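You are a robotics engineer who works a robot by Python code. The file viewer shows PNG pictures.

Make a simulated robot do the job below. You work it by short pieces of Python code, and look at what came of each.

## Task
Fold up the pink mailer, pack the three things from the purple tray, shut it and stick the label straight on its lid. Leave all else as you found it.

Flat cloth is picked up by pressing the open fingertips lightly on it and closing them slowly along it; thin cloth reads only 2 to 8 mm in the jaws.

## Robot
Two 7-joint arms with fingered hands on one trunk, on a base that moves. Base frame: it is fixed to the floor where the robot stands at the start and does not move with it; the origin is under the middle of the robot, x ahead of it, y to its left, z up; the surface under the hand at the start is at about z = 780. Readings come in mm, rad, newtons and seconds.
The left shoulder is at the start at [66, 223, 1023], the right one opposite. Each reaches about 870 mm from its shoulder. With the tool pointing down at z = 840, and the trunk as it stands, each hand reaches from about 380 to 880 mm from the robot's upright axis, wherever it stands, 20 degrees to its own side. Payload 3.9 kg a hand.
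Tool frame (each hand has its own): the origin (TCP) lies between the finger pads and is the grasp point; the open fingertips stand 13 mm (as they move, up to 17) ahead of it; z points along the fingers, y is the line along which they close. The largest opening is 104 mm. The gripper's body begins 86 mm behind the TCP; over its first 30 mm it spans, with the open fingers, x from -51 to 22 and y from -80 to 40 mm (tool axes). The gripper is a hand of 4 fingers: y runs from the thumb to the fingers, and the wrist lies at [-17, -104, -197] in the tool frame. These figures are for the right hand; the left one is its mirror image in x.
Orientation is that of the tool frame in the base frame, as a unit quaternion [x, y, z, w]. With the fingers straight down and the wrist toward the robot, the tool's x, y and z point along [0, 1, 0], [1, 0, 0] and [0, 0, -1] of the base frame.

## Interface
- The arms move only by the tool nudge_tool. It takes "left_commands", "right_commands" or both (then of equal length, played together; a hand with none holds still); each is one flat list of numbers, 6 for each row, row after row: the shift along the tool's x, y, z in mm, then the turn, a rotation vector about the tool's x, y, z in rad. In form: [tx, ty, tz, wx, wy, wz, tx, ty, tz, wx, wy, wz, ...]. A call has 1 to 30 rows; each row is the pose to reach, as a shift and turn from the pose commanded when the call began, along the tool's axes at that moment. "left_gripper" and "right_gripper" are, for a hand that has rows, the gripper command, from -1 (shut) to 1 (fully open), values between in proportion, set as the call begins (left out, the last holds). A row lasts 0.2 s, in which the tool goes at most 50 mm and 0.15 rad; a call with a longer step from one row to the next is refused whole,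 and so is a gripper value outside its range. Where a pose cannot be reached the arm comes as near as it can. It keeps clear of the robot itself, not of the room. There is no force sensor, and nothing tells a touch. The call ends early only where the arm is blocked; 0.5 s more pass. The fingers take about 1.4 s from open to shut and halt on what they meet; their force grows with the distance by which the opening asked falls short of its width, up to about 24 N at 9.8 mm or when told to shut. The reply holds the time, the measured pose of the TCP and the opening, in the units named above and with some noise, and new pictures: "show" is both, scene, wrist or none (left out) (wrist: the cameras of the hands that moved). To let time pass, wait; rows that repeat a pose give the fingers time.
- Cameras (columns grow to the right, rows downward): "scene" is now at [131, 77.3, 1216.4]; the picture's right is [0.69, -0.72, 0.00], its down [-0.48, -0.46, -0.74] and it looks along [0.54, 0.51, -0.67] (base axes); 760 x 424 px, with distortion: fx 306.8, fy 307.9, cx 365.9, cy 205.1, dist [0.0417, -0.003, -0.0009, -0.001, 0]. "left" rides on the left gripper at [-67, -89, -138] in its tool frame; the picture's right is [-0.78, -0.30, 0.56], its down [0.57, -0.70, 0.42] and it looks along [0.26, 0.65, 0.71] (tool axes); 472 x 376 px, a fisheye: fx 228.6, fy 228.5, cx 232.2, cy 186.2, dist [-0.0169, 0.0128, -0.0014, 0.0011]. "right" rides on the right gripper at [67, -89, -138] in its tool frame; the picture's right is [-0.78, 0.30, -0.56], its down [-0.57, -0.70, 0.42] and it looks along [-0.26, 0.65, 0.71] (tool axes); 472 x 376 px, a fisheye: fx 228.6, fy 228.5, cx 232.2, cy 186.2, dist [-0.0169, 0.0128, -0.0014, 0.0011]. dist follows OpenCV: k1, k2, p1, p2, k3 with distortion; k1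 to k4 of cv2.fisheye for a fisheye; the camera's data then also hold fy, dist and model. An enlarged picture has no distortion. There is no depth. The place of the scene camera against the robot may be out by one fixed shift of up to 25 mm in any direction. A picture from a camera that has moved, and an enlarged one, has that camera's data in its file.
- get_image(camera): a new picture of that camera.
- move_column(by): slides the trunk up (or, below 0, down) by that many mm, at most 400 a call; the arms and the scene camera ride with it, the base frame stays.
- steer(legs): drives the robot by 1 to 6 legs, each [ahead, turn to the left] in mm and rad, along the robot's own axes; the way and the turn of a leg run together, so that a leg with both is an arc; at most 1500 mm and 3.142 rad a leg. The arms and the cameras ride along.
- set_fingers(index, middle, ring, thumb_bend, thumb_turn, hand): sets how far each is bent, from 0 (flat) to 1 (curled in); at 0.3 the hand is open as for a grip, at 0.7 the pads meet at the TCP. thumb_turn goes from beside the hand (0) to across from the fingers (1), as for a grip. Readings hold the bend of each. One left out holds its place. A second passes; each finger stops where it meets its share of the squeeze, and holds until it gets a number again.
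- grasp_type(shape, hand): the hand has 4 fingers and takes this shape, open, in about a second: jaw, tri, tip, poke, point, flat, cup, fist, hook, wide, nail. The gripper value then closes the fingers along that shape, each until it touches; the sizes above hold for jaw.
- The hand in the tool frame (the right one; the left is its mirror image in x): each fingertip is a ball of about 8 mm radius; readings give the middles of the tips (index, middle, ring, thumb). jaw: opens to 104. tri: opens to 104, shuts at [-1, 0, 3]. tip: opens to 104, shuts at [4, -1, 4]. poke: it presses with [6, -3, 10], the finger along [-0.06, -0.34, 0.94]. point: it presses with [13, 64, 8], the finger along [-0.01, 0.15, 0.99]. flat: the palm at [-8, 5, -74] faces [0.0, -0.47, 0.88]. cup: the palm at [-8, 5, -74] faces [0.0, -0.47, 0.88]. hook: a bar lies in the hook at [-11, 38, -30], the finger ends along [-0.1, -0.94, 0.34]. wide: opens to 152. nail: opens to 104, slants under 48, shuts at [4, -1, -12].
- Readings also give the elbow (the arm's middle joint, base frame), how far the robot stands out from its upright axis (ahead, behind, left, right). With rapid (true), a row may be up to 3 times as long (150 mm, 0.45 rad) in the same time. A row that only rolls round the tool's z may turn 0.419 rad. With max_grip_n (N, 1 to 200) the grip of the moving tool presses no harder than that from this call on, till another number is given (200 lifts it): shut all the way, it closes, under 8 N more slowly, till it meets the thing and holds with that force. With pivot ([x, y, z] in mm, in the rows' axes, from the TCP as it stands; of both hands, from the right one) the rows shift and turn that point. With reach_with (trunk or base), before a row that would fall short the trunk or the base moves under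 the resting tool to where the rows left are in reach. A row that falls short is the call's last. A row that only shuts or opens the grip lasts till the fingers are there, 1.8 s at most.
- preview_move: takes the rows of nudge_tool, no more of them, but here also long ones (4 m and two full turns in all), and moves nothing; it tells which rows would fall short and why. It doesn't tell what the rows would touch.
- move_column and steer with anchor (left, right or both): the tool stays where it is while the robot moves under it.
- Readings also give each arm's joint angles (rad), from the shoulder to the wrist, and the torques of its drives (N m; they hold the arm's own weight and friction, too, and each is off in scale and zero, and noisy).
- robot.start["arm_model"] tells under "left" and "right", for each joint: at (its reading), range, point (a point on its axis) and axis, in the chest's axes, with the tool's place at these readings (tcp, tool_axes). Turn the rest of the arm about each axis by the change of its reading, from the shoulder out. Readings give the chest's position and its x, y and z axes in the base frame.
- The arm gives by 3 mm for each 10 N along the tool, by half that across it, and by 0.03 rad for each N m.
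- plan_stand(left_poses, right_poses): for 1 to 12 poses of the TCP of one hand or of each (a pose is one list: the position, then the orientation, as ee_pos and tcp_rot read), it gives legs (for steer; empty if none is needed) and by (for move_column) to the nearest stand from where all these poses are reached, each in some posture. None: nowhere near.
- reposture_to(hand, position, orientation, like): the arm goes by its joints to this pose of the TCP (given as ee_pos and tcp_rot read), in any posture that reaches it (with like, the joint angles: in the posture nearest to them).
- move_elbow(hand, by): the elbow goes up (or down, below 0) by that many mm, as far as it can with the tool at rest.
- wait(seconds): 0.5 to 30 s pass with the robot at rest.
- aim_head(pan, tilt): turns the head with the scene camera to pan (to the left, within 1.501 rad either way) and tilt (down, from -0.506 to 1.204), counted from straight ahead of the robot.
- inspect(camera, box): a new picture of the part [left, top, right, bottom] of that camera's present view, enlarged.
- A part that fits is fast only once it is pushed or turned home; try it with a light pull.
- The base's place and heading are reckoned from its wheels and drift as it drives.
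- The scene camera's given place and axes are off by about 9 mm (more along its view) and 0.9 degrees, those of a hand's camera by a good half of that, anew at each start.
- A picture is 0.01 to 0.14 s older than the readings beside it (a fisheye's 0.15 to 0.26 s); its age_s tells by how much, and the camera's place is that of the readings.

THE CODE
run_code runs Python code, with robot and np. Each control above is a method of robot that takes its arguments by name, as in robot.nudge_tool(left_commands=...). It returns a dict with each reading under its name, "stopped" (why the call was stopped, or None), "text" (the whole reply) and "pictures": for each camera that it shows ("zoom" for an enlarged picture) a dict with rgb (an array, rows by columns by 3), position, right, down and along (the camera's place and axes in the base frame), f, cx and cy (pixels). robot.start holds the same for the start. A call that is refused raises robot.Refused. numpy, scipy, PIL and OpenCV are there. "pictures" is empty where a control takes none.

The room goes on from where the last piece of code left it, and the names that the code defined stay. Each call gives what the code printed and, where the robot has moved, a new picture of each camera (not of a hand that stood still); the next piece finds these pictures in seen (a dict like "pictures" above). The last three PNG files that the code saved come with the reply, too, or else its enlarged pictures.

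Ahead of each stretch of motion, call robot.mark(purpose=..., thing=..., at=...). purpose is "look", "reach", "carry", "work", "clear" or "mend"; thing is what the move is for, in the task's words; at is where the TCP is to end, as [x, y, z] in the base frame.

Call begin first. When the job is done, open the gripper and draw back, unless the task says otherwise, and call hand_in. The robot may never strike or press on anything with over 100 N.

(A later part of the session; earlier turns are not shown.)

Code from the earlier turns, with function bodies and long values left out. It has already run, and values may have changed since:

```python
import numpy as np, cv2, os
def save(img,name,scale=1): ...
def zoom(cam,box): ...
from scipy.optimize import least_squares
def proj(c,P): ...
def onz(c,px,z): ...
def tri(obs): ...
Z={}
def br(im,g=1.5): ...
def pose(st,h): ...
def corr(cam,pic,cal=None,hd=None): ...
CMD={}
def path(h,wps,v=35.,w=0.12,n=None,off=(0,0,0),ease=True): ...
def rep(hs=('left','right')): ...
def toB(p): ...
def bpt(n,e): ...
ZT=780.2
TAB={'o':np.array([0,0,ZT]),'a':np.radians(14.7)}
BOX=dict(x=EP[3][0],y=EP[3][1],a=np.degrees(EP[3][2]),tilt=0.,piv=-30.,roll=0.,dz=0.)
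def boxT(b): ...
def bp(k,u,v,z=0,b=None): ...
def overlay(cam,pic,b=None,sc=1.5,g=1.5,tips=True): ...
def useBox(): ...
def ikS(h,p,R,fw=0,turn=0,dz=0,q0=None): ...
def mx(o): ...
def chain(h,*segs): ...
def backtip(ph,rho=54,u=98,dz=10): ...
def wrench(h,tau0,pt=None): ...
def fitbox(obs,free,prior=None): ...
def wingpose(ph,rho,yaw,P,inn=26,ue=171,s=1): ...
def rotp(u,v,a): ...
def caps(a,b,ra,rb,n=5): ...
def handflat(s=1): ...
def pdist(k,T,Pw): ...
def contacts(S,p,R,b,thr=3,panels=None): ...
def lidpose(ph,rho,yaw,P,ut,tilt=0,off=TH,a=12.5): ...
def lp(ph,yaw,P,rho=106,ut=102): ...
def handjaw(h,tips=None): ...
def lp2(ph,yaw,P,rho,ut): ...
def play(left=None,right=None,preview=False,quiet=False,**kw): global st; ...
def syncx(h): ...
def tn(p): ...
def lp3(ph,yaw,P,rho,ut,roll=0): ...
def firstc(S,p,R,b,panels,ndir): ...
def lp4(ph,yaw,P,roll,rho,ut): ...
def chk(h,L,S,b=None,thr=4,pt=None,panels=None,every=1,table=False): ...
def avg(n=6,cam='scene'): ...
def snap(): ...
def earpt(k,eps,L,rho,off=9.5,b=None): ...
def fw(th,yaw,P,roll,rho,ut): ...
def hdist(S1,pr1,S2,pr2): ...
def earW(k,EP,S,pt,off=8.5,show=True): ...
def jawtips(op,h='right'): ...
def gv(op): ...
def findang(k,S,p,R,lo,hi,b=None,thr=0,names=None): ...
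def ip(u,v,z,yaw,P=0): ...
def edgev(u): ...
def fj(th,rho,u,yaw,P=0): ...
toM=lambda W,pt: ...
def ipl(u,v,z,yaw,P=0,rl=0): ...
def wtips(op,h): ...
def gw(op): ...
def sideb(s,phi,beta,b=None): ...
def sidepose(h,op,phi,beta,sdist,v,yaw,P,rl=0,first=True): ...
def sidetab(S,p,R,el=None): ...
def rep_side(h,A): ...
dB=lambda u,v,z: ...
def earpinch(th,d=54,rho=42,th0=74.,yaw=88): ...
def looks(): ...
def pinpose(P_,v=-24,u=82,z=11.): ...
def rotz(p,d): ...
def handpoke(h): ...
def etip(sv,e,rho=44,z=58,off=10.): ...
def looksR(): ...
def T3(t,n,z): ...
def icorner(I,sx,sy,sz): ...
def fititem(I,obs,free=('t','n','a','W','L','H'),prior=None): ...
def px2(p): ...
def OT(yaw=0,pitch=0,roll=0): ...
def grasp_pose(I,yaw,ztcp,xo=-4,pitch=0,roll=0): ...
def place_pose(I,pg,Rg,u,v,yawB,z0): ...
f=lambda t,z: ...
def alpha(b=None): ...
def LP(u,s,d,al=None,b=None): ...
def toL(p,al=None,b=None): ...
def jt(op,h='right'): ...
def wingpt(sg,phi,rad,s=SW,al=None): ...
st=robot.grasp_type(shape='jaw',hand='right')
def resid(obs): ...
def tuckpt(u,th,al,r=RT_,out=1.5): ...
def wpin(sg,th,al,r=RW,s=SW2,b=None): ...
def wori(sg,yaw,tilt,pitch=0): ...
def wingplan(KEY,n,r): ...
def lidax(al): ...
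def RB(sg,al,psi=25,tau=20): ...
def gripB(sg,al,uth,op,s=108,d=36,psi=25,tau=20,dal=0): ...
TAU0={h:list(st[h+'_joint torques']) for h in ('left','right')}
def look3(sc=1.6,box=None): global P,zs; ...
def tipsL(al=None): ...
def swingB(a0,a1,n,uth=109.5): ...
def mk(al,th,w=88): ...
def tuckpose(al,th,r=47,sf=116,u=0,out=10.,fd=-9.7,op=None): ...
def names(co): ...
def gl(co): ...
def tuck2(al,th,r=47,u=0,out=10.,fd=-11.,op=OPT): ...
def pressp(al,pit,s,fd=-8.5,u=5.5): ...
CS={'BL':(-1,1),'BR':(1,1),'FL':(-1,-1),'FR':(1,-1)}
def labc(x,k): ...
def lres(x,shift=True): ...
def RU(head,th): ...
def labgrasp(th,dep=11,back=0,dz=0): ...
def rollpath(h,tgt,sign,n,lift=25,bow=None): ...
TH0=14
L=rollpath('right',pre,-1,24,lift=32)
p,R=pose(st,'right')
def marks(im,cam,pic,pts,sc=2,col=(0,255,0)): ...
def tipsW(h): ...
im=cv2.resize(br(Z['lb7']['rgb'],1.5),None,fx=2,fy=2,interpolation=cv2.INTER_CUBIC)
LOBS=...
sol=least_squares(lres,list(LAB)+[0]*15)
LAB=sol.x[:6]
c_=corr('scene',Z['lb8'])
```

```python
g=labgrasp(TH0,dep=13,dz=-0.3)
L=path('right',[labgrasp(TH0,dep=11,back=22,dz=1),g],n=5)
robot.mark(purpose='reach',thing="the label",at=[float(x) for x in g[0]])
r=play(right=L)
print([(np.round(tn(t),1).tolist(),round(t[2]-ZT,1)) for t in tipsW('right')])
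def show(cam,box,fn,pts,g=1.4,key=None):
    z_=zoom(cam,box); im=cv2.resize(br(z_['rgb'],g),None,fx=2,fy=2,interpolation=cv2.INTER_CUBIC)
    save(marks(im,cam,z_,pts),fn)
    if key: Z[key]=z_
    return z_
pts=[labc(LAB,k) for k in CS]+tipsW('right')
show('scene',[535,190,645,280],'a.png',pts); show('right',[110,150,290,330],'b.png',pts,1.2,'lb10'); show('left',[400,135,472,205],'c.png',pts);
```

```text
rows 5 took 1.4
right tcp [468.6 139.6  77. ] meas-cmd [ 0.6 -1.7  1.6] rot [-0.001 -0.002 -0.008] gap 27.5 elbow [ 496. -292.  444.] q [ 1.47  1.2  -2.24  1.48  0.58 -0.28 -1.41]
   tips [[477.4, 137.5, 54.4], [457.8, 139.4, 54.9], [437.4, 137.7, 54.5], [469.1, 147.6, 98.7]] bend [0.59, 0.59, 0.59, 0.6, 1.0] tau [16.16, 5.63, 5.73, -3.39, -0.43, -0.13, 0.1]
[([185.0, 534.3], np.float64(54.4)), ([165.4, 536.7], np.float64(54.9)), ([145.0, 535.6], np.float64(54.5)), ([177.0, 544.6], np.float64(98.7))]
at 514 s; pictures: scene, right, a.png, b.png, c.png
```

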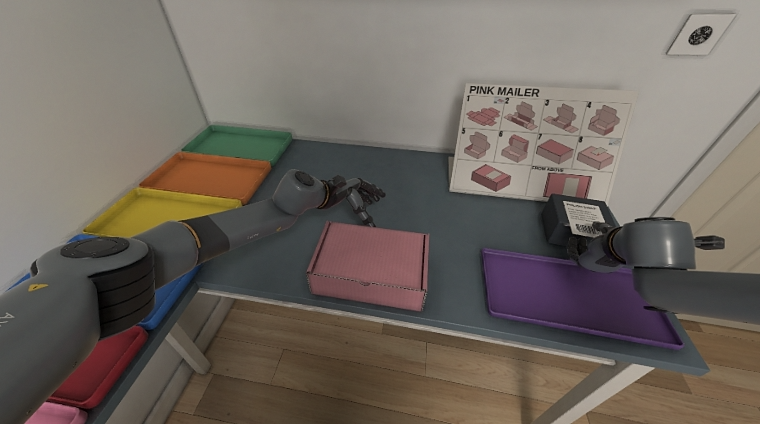

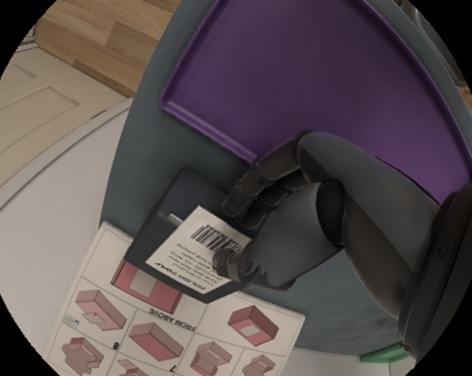

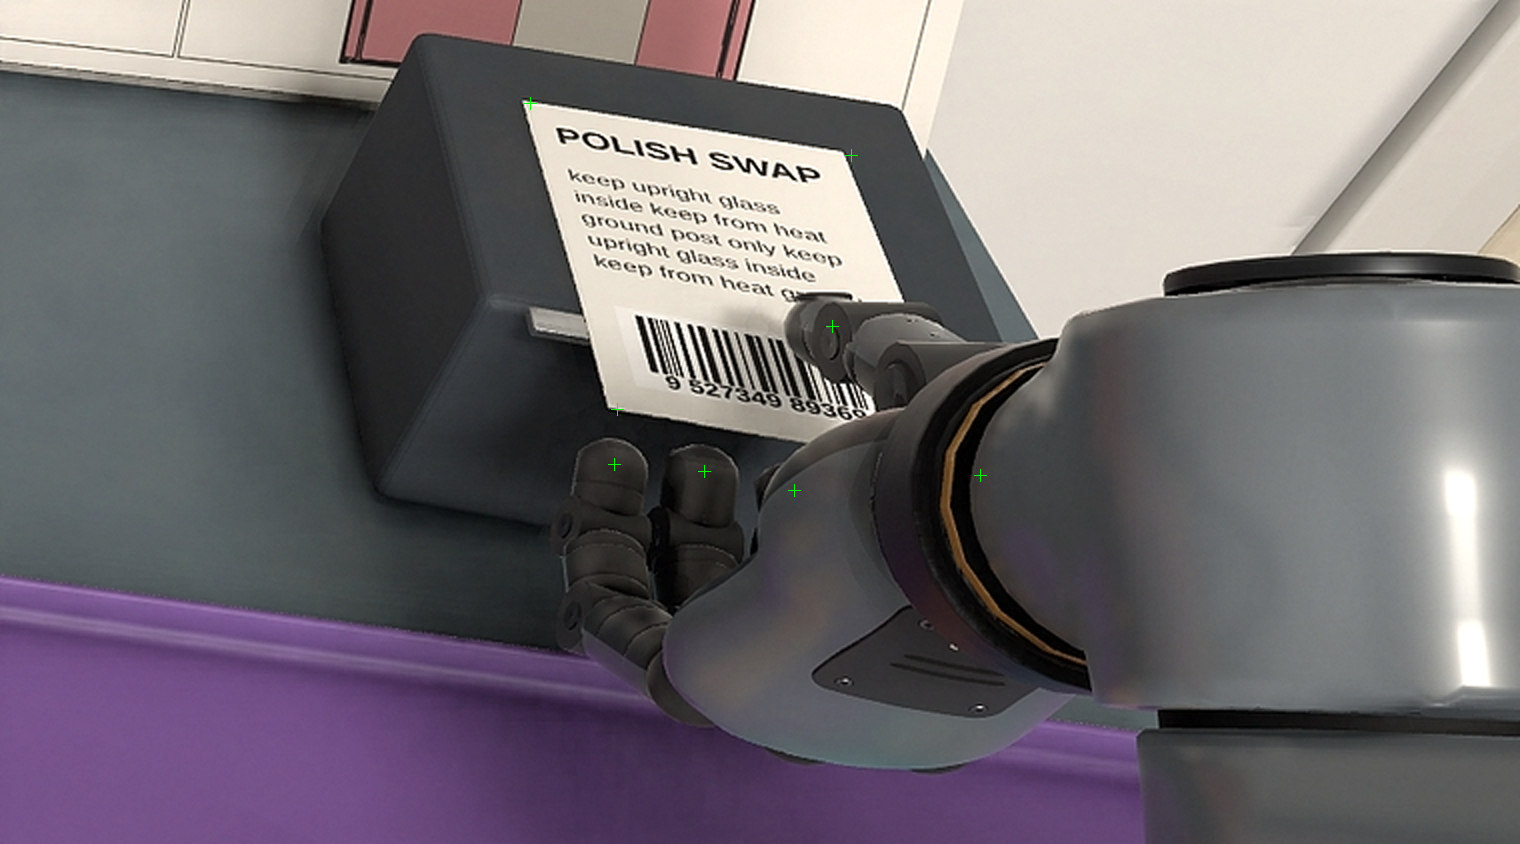

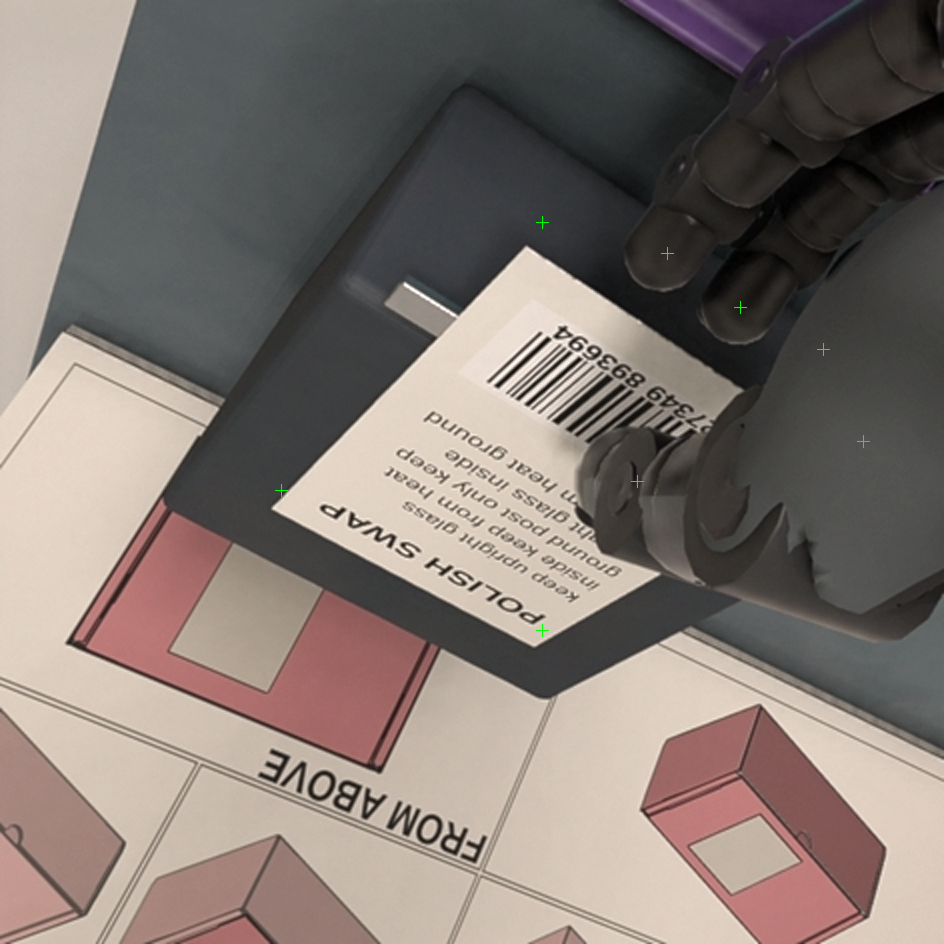

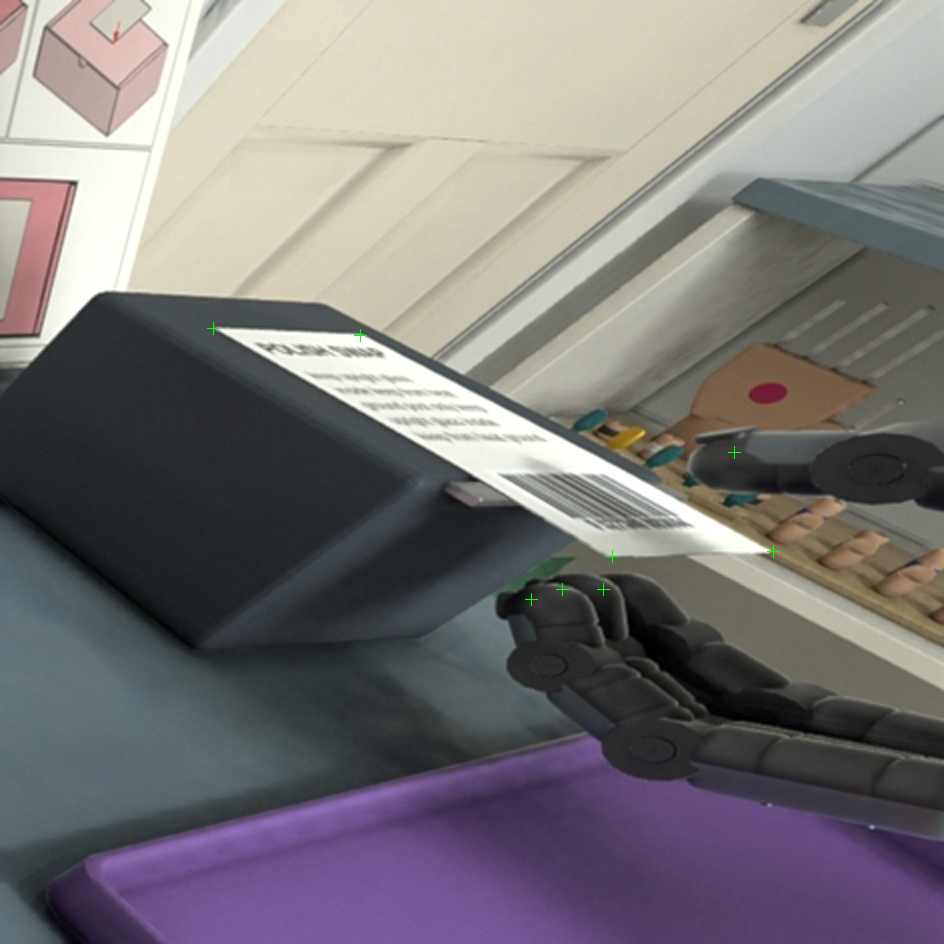

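```python
g=labgrasp(TH0,dep=15.3,dz=-1.2)
robot.mark(purpose='reach',thing="the label",at=[float(x) for x in g[0]])
r=play(right=[g]*4,right_gripper=-1,max_grip_n=14)
print([(np.round(tn(t),1).tolist(),round(t[2]-ZT,1)) for t in tipsW('right')],st['right_fingertips'])
pts=[labc(LAB,k) for k in CS]+tipsW('right')
show('scene',[535,190,645,280],'a.png',pts); show('right',[110,150,290,330],'b.png',pts,1.2,'lb11'); show('left',[400,135,472,205],'c.png',pts);
```

```text
rows 4 took 1.2
right tcp [470.  141.3  76. ] meas-cmd [ 1.9 -2.2  1.5] rot [-0.001 -0.002 -0.008] gap 0.0 elbow [ 500. -290.  443.] q [ 1.46  1.2  -2.24  1.46  0.59 -0.27 -1.41]
   tips [[477.4, 143.5, 68.3], [458.9, 145.3, 69.7], [439.8, 143.8, 70.8], [470.1, 147.3, 85.7]] bend [0.7, 0.7, 0.71, 0.69, 1.0] tau [15.66, 5.53, 5.64, -3.43, -0.46, -0.07, 0.14]
[([185.2, 540.3], np.float64(68.3)), ([166.7, 542.6], np.float64(69.7)), ([147.6, 541.6], np.float64(70.8)), ([178.0, 544.3], np.float64(85.7))] [[7.2, 6.8, 4.6], [-11.4, 5.3, 4.5], [-30.3, 5.0, 1.2], [-0.4, -10.9, 3.4]]
at 515 s; pictures: scene, right, a.png, b.png, c.png
```

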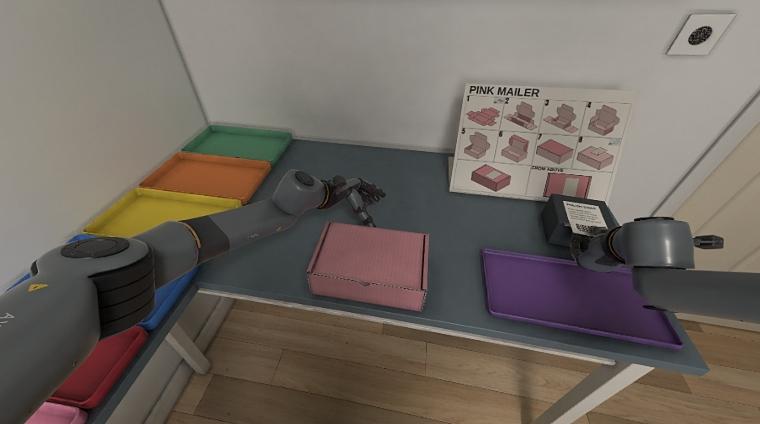

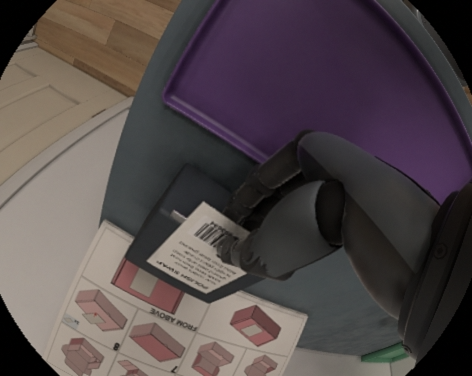

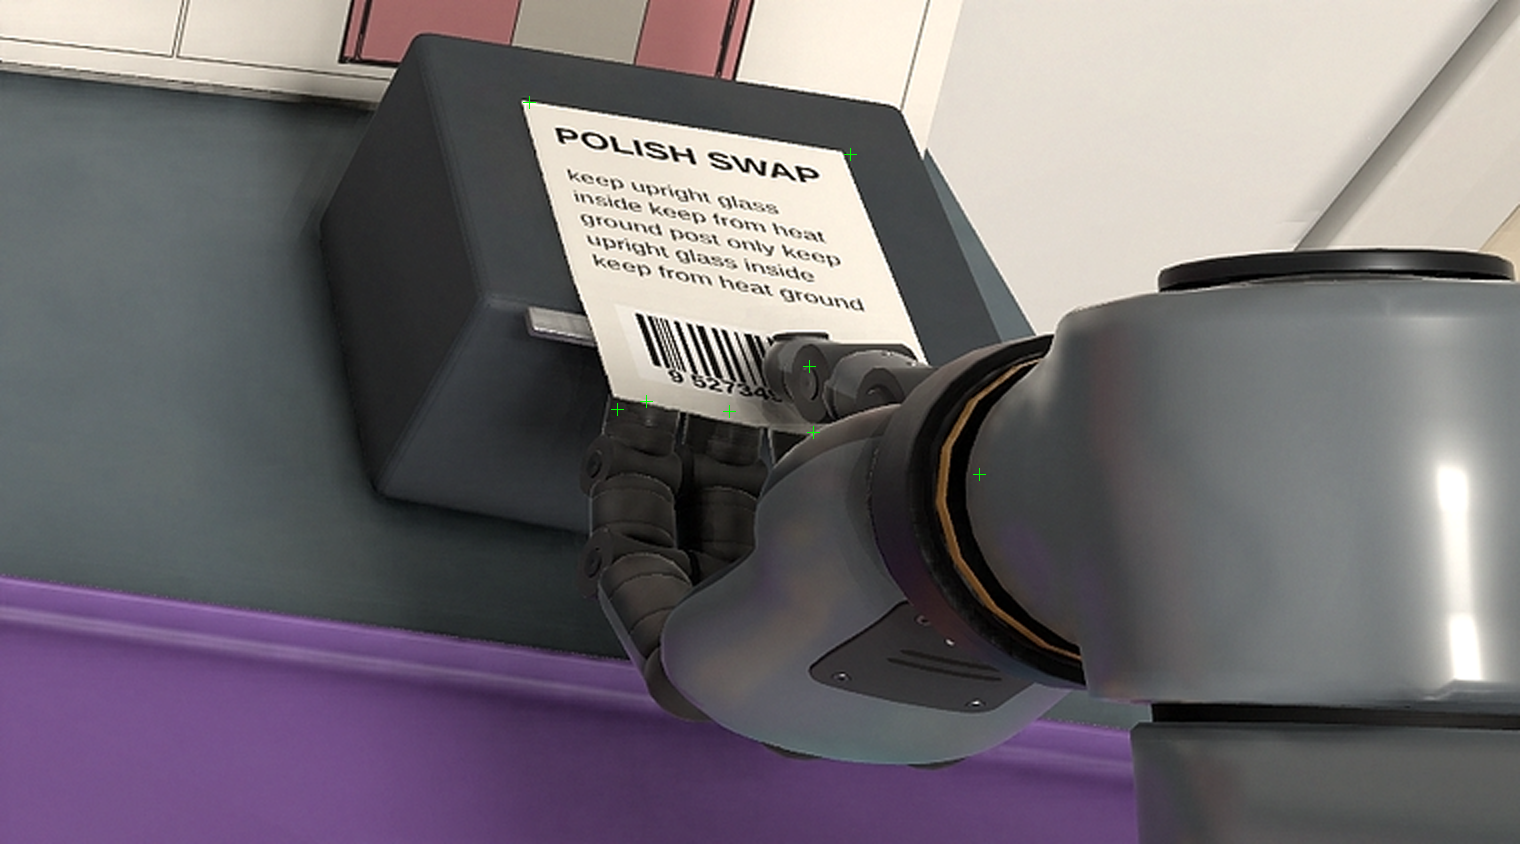

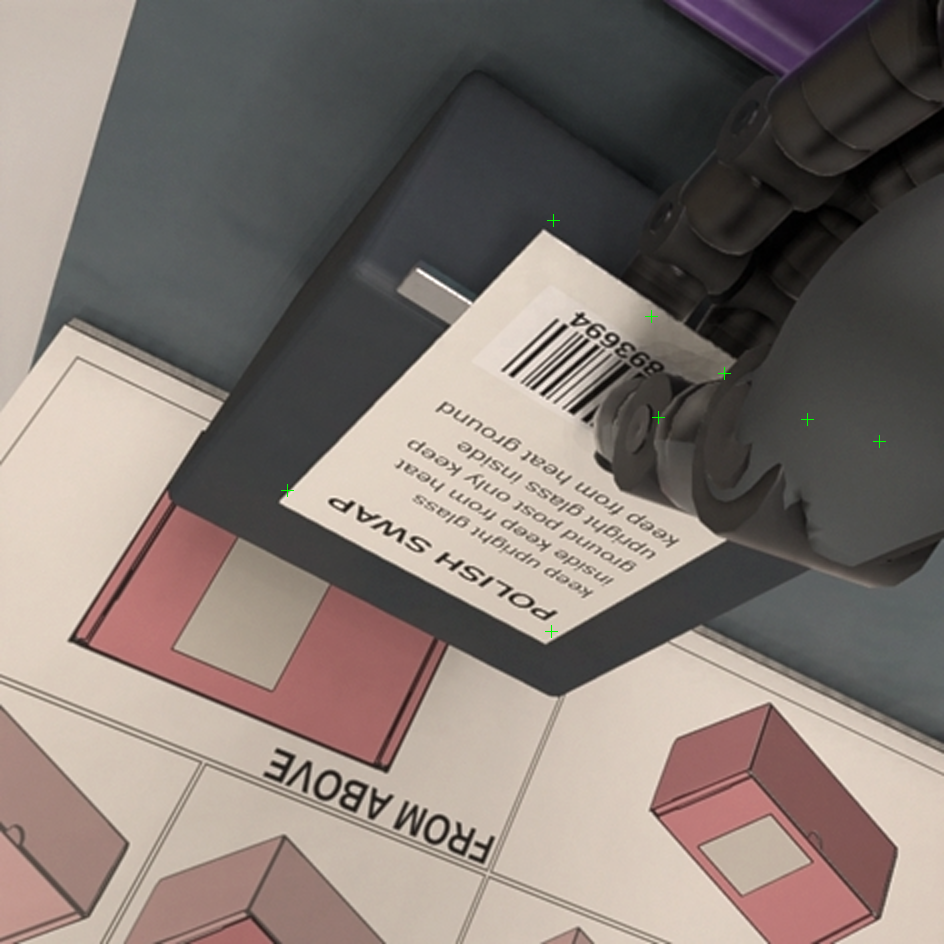

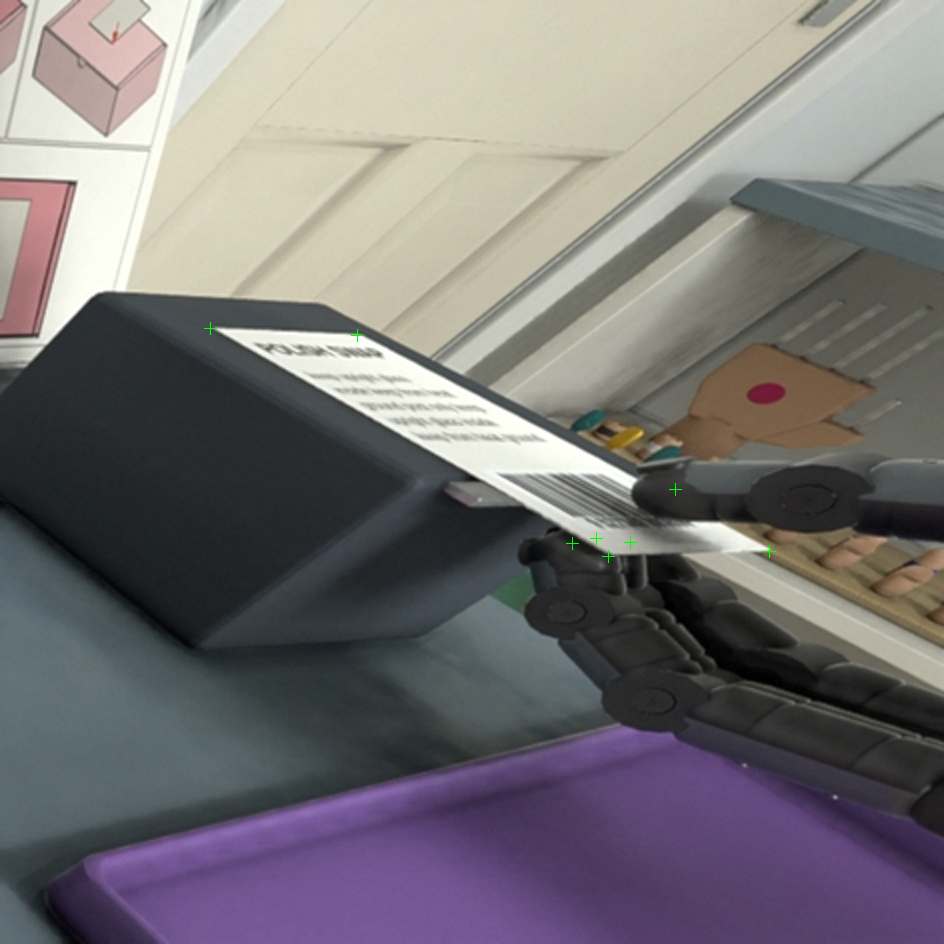

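```python
pr,Rr=CMD['right']; hd_=TAB['a']+np.radians(LAB[3]); fw=np.array([np.cos(hd_),np.sin(hd_),0]); up=np.array([0,0,1.])
L=[(pr-fw*a_+up*b_,Rr) for a_,b_ in [(2,3),(6,8),(12,16),(20,27),(28,40)]]
robot.mark(purpose='carry',thing="the label",at=[float(x) for x in L[-1][0]])
r=play(right=L)
print(st['right_fingertips'],wrench('right',TAU0['right']))
pts=tipsW('right')
show('scene',[535,180,665,280],'a.png',pts,key='lb12s'); show('right',[110,150,290,330],'b.png',pts,1.2,'lb12r'); show('left',[400,125,472,205],'c.png',pts,key='lb12l');
```

```text
rows 5 took 1.5
right tcp [466.9 113.2 115.3] meas-cmd [ 0.9 -2.5  0.8] rot [-0.001 -0.002 -0.008] gap 0.0 elbow [ 523. -325.  462.] q [ 1.51  1.36 -2.17  1.68  0.66 -0.4  -1.57]
   tips [[473.6, 114.8, 111.4], [456.6, 117.4, 111.4], [438.9, 115.8, 115.3], [467.7, 116.8, 122.4]] bend [0.71, 0.71, 0.72, 0.7, 1.0] tau [14.51, 5.24, 6.83, -2.09, -0.61, 0.02, -0.02]
[[6.5, 3.3, 3.1], [-10.7, 2.9, 4.2], [-28.2, -0.1, 0.3], [0.5, -7.8, 1.9]] [-0.3 -2.1  2.2]
at 517 s; pictures: scene, right, a.png, b.png, c.png
```

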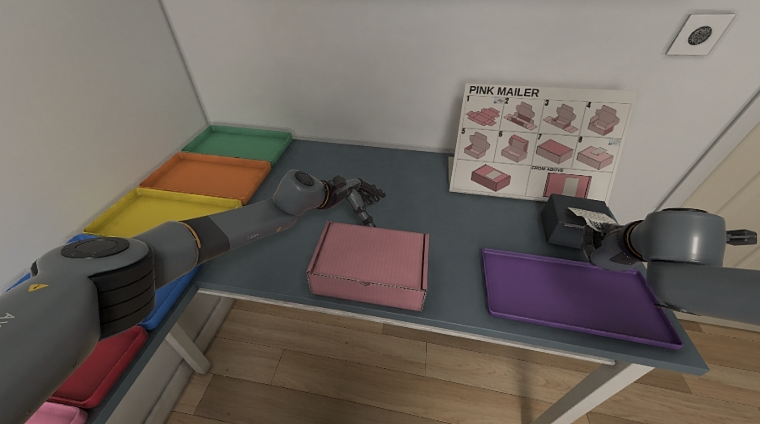

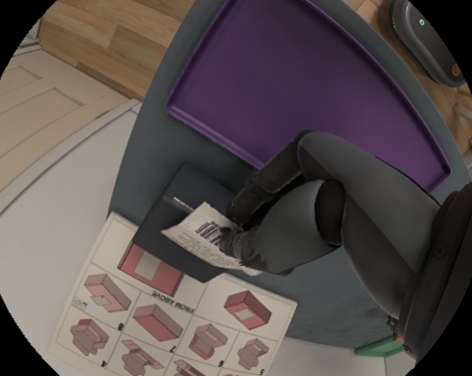

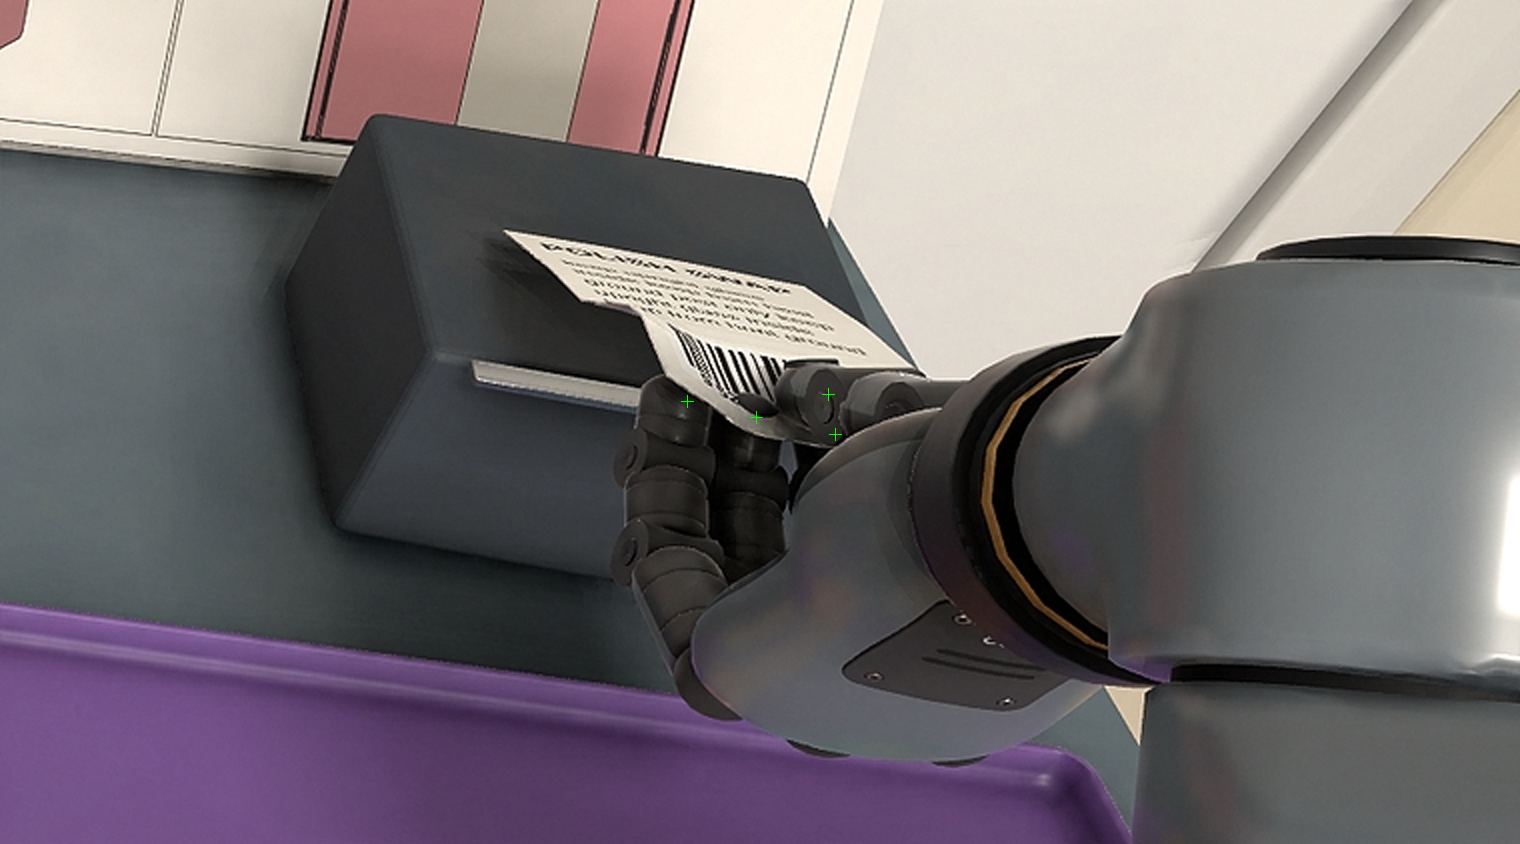

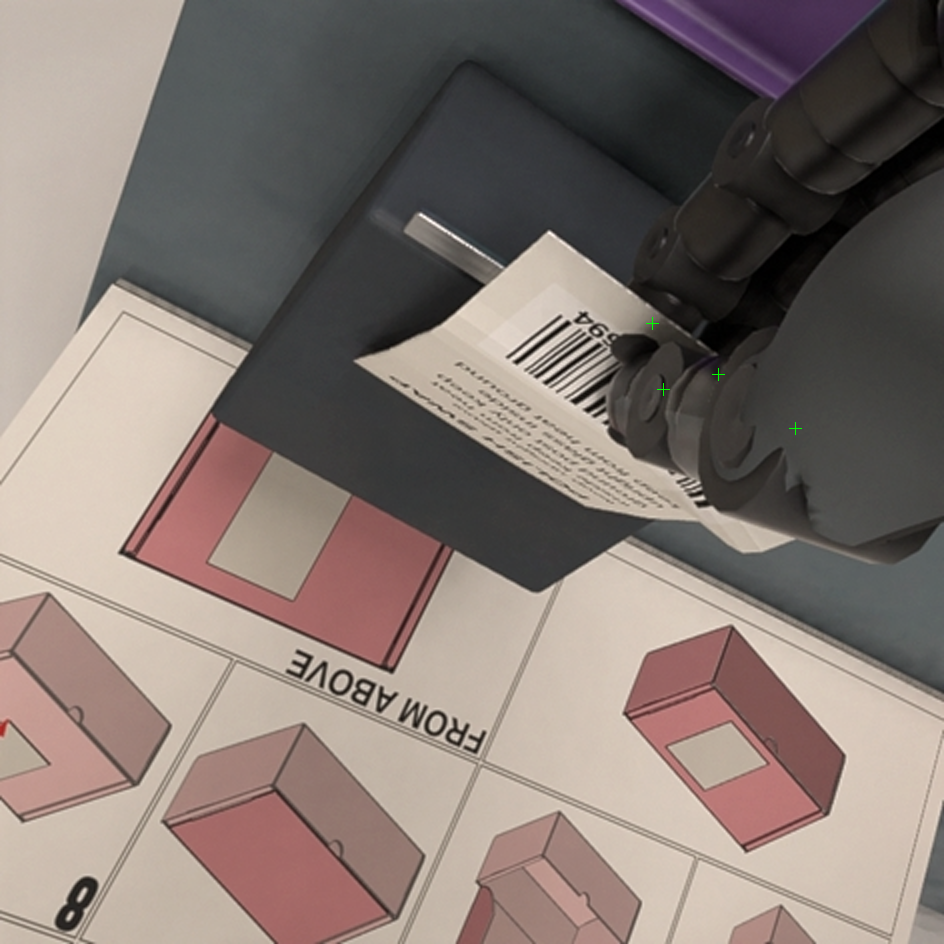

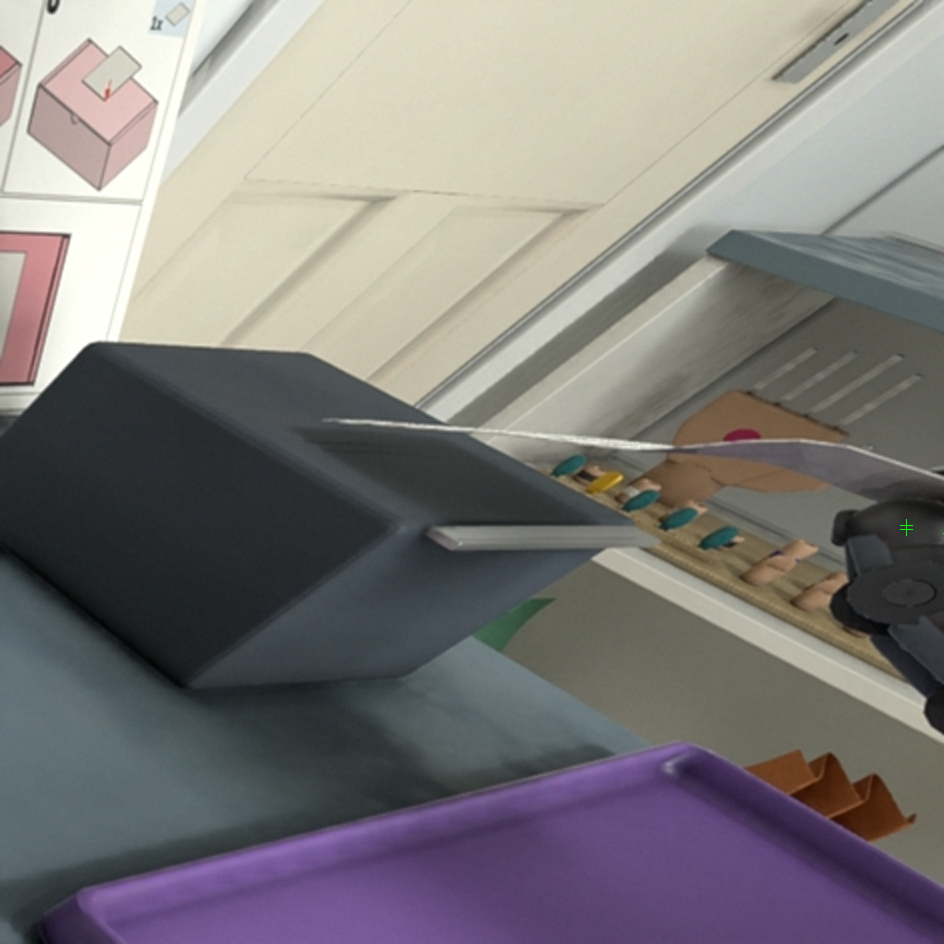

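```python
def inhand(Pw,h='right'):
    p_,R_=pose(st,h); return R_.T@(Pw-p_)
for nm,o in [('BL',[('scene','lb12s',(503,231)),('left','lb12l',(322,421)),('right','lb12r',(593,508))]),('BL2',[('scene','lb12s',(503,231)),('left','lb12l',(322,421))]),('BR',[('scene','lb12s',(806,285)),('right','lb12r',(354,360))])]:
    Pw,e_=tri([(corr(c_,Z[k]),px2(px)) for c_,k,px in o]); print(nm,np.round(tn(Pw),1),round(Pw[2]-ZT,1),np.round(e_,1),'in hand',np.round(inhand(Pw),1))
Z['cardL']=zoom('left',[372,102,418,148]); save(br(Z['cardL']['rgb'],1.0),'a.png',2)
Z['cardS']=zoom('scene',[535,162,605,205]); save(br(Z['cardS']['rgb'],1.2),'b.png',2)
Z['cardS2']=zoom('scene',[462,155,532,200]); save(br(Z['cardS2']['rgb'],1.2),'c.png',2)
```

```text
BL [143.7 612. ] 82.1 [1.4 2.3 0.9] in hand [-41.4   8.4 102.9]
BL2 [144. 612.] 81.5 [1.8 1.8] in hand [-41.1   8.9 103. ]
BR [221.2 605.4] 80.9 [0.4 0.4] in hand [ 36.4   9.2 105.2]
at 517 s; pictures: a.png, b.png, c.png
```

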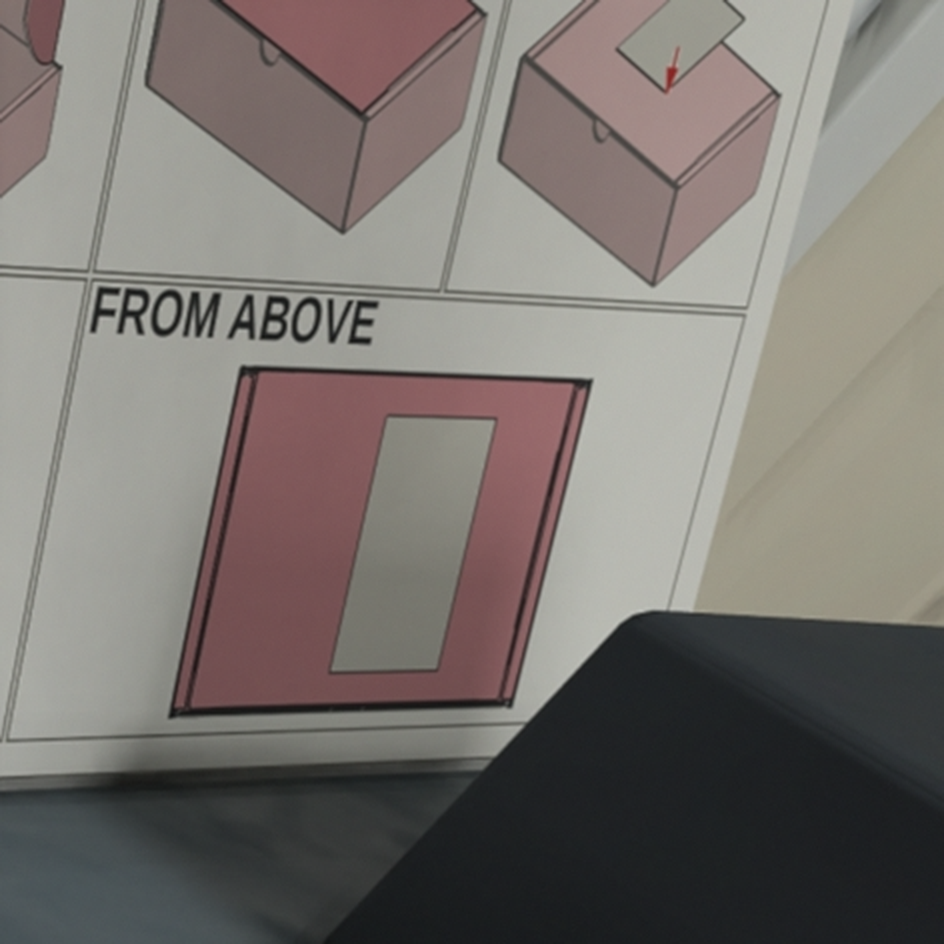

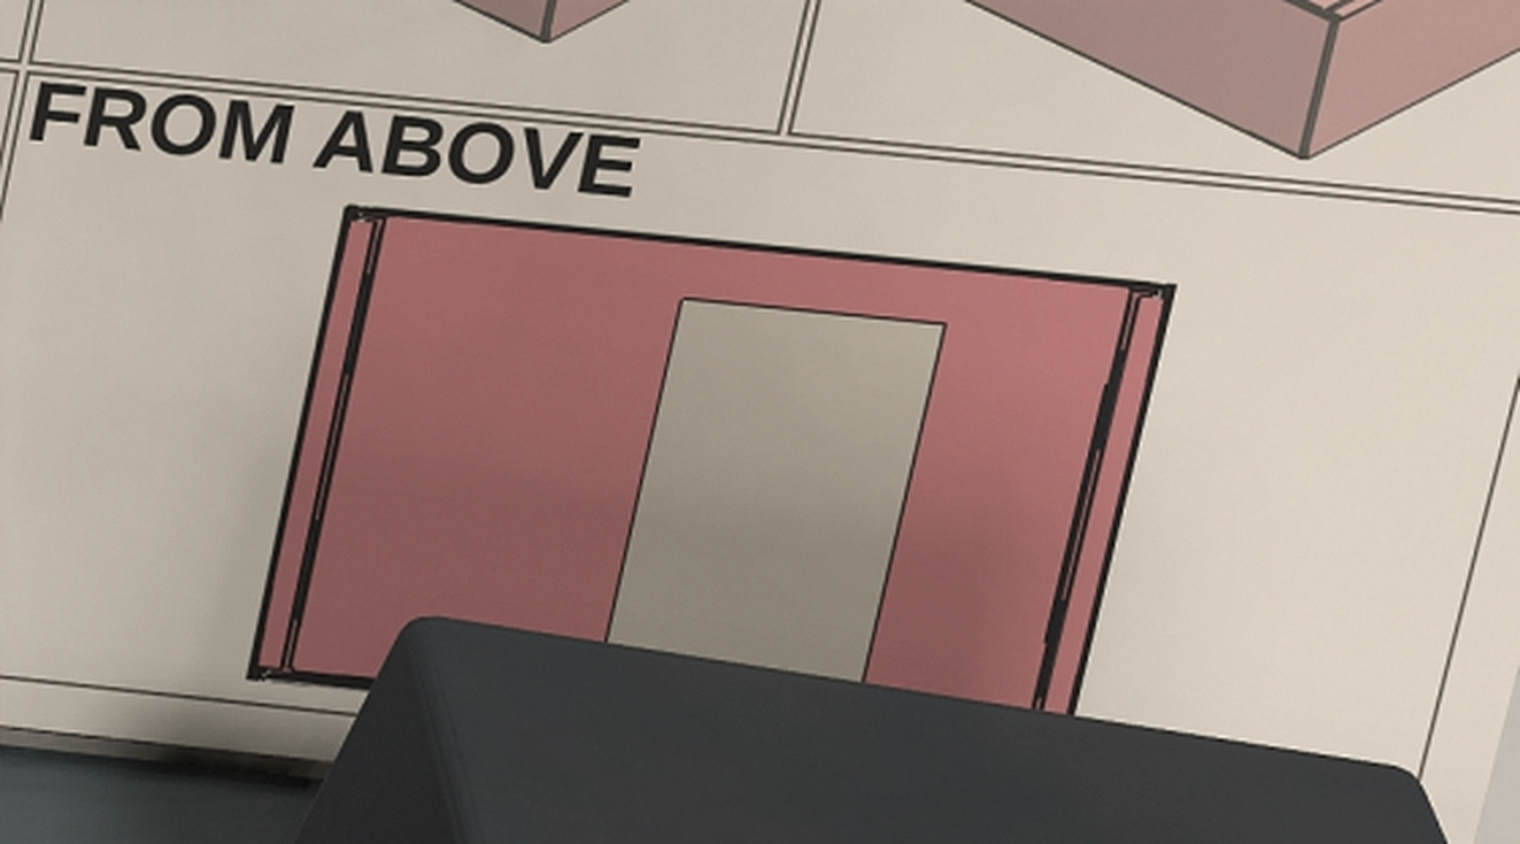

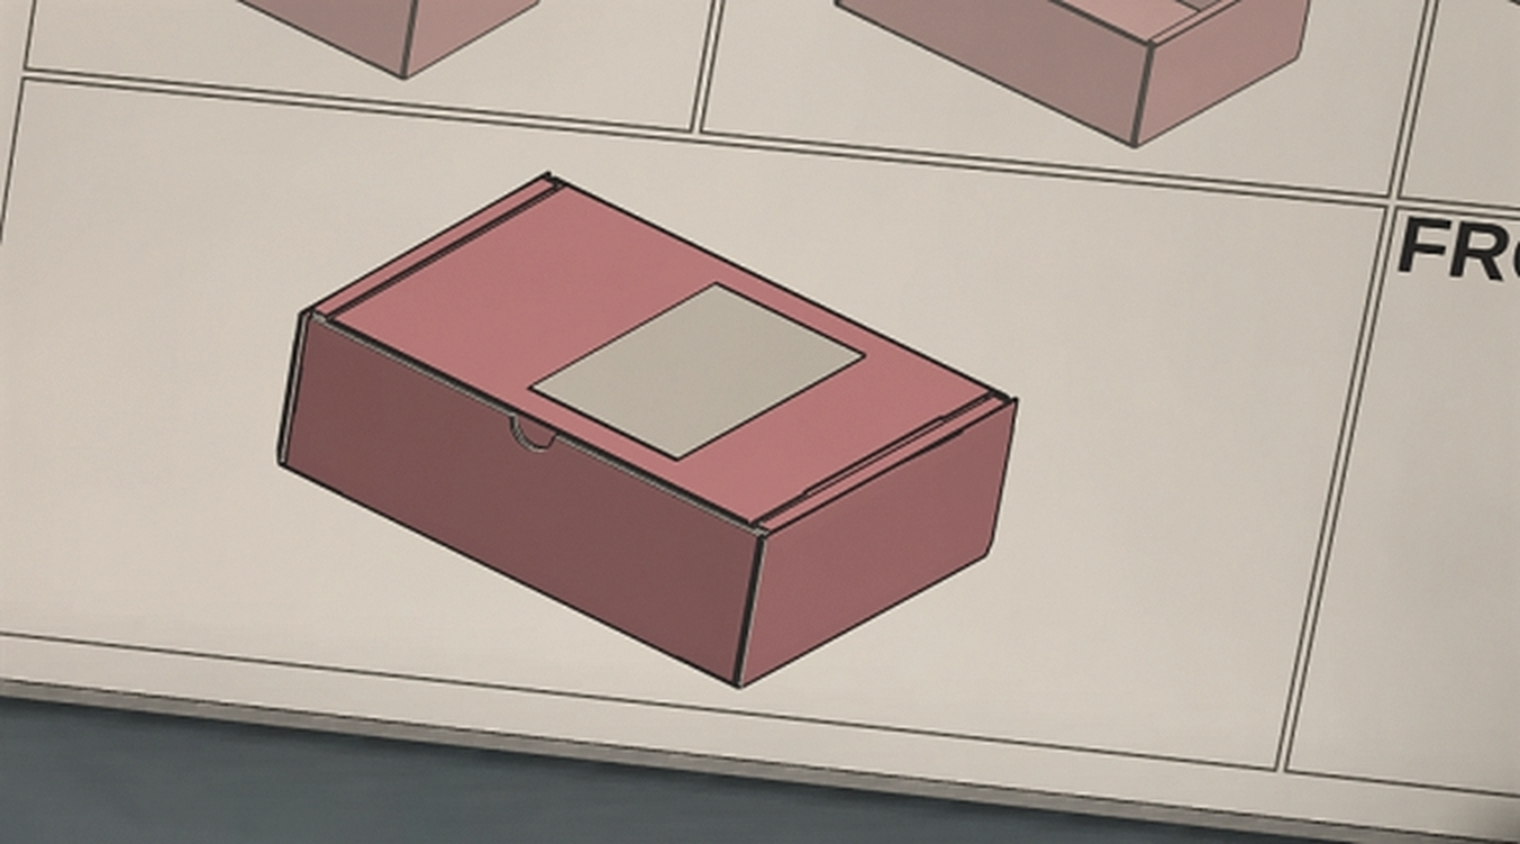

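```python
H_=cv2.getPerspectiveTransform(np.float32([(242,368),(590,381),(511,706),(172,716)]),np.float32([(-119.5,77.3),(119.5,77.3),(119.5,-76.8),(-119.5,-76.8)]))
print(np.round(cv2.perspectiveTransform(np.float32([[(386,416),(496,419),(438,670),(329,673)]]),H_)[0],1))
Z['bx2']=zoom('scene',[295,205,445,320]); 
obs=[('scene',Z['bx1'],2,{('F',-115.6,-74.3,-1.5):(330,652),('F',115.6,-74.3,-1.5):(1137,783),('F',-115.6,-146.4,-1.5):(305,509),('F',115.6,-146.4,-1.5):(1161,637),('oL',-191.8,75.8,-1.5):(441,118),('oR',191.8,75.8,-1.5):(1195,213),('oL',-191.8,-75.3,-1.5):(288,500),('oR',191.8,-75.3,-1.5):(1179,637),('lid',-107.8,148,-1.5):(468,127),('lid',107.8,148,-1.5):(1156,217)})]
fitbox(obs,['x','y','a']); resid(obs); useBox()
BOX['tuck']=86; BOX['wL']=BOX['wR']=89; BOX['lid']=91.5+90-BOX['Bk']
print('front corners',tn(bp('F',-115.6,-74.3)),tn(bp('F',115.6,-74.3)),toB(LP(0,0,-1.5)),toB(LP(0,144,-1.5)))
c_=corr('scene',Z['bx1'])
for nm,px in [('lidBL',(468,127)),('lidBR',(1156,217)),('lidFL',(337,500)),('lidFR',(1133,618))]: print(nm,[np.round(toB(onz(c_,px2(px),ZT+zz))[:2],1) for zz in (78,74,71)])
save(overlay('scene',Z['bx2'],sc=2,g=1.2),'a.png')
zl=zoom('left',[60,200,472,376]); save(overlay('left',zl,sc=2,g=1.4),'b.png')
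rep(['left'])
```

```text
[[-18.3  58.7]
 [ 58.4  58.8]
 [ 58.7 -58.2]
 [-18.7 -58.5]]
{'x': 312.6, 'y': 389.0, 'a': 14.5} origin in frame [-0.7 -9.1] rms 0.98
scene {('F', -115.6, -74.3, -1.5): [4, 4], ('F', 115.6, -74.3, -1.5): [-5, 2], ('F', -115.6, -146.4, -1.5): [-4, 1], ('F', 115.6, -146.4, -1.5): [2, 5], ('oL', -191.8, 75.8, -1.5): [-2, -3], ('oR', 191.8, 75.8, -1.5): [1, -2], ('oL', -191.8, -75.3, -1.5): [-1, 1], ('oR', 191.8, -75.3, -1.5): [0, 0], ('lid', -107.8, 148, -1.5): [4, -4], ('lid', 107.8, 148, -1.5): [1, -7]}
front corners [-412.878  327.259] [-181.68   326.347] [ 0.    72.753 78.09 ] [ -0.    -71.197  74.321]
lidBL [array([-108.6,   71. ]), array([-110. ,   74.9]), array([-111. ,   77.7])]
lidBR [array([107.6,  69.8]), array([107.9,  73.7]), array([108.1,  76.5])]
lidFL [array([-105.9,  -73.4]), array([-107.3,  -70.7]), array([-108.3,  -68.6])]
lidFR [array([107.4, -72.7]), array([107.7, -70. ]), array([108. , -67.9])]
left tcp [-12.6 151.   58.5] meas-cmd [-0.1 -1.9 -0.3] rot [-0.001  0.001 -0.   ] gap 98.7 elbow [-251. -270.  291.] q [ 1.04  0.58 -1.37  0.72 -0.51  0.41  2.81]
   tips [[-3.3, 208.6, 64.9], [-18.0, 209.2, 47.5], [-37.4, 208.6, 33.1], [-11.1, 92.2, 57.3]] bend [0.32, 0.31, 0.32, 0.32, 0.98] tau [21.59, 5.15, 4.67, 1.33, 0.67, -0.28, 0.0]
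at 517 s; pictures: a.png, b.png
```

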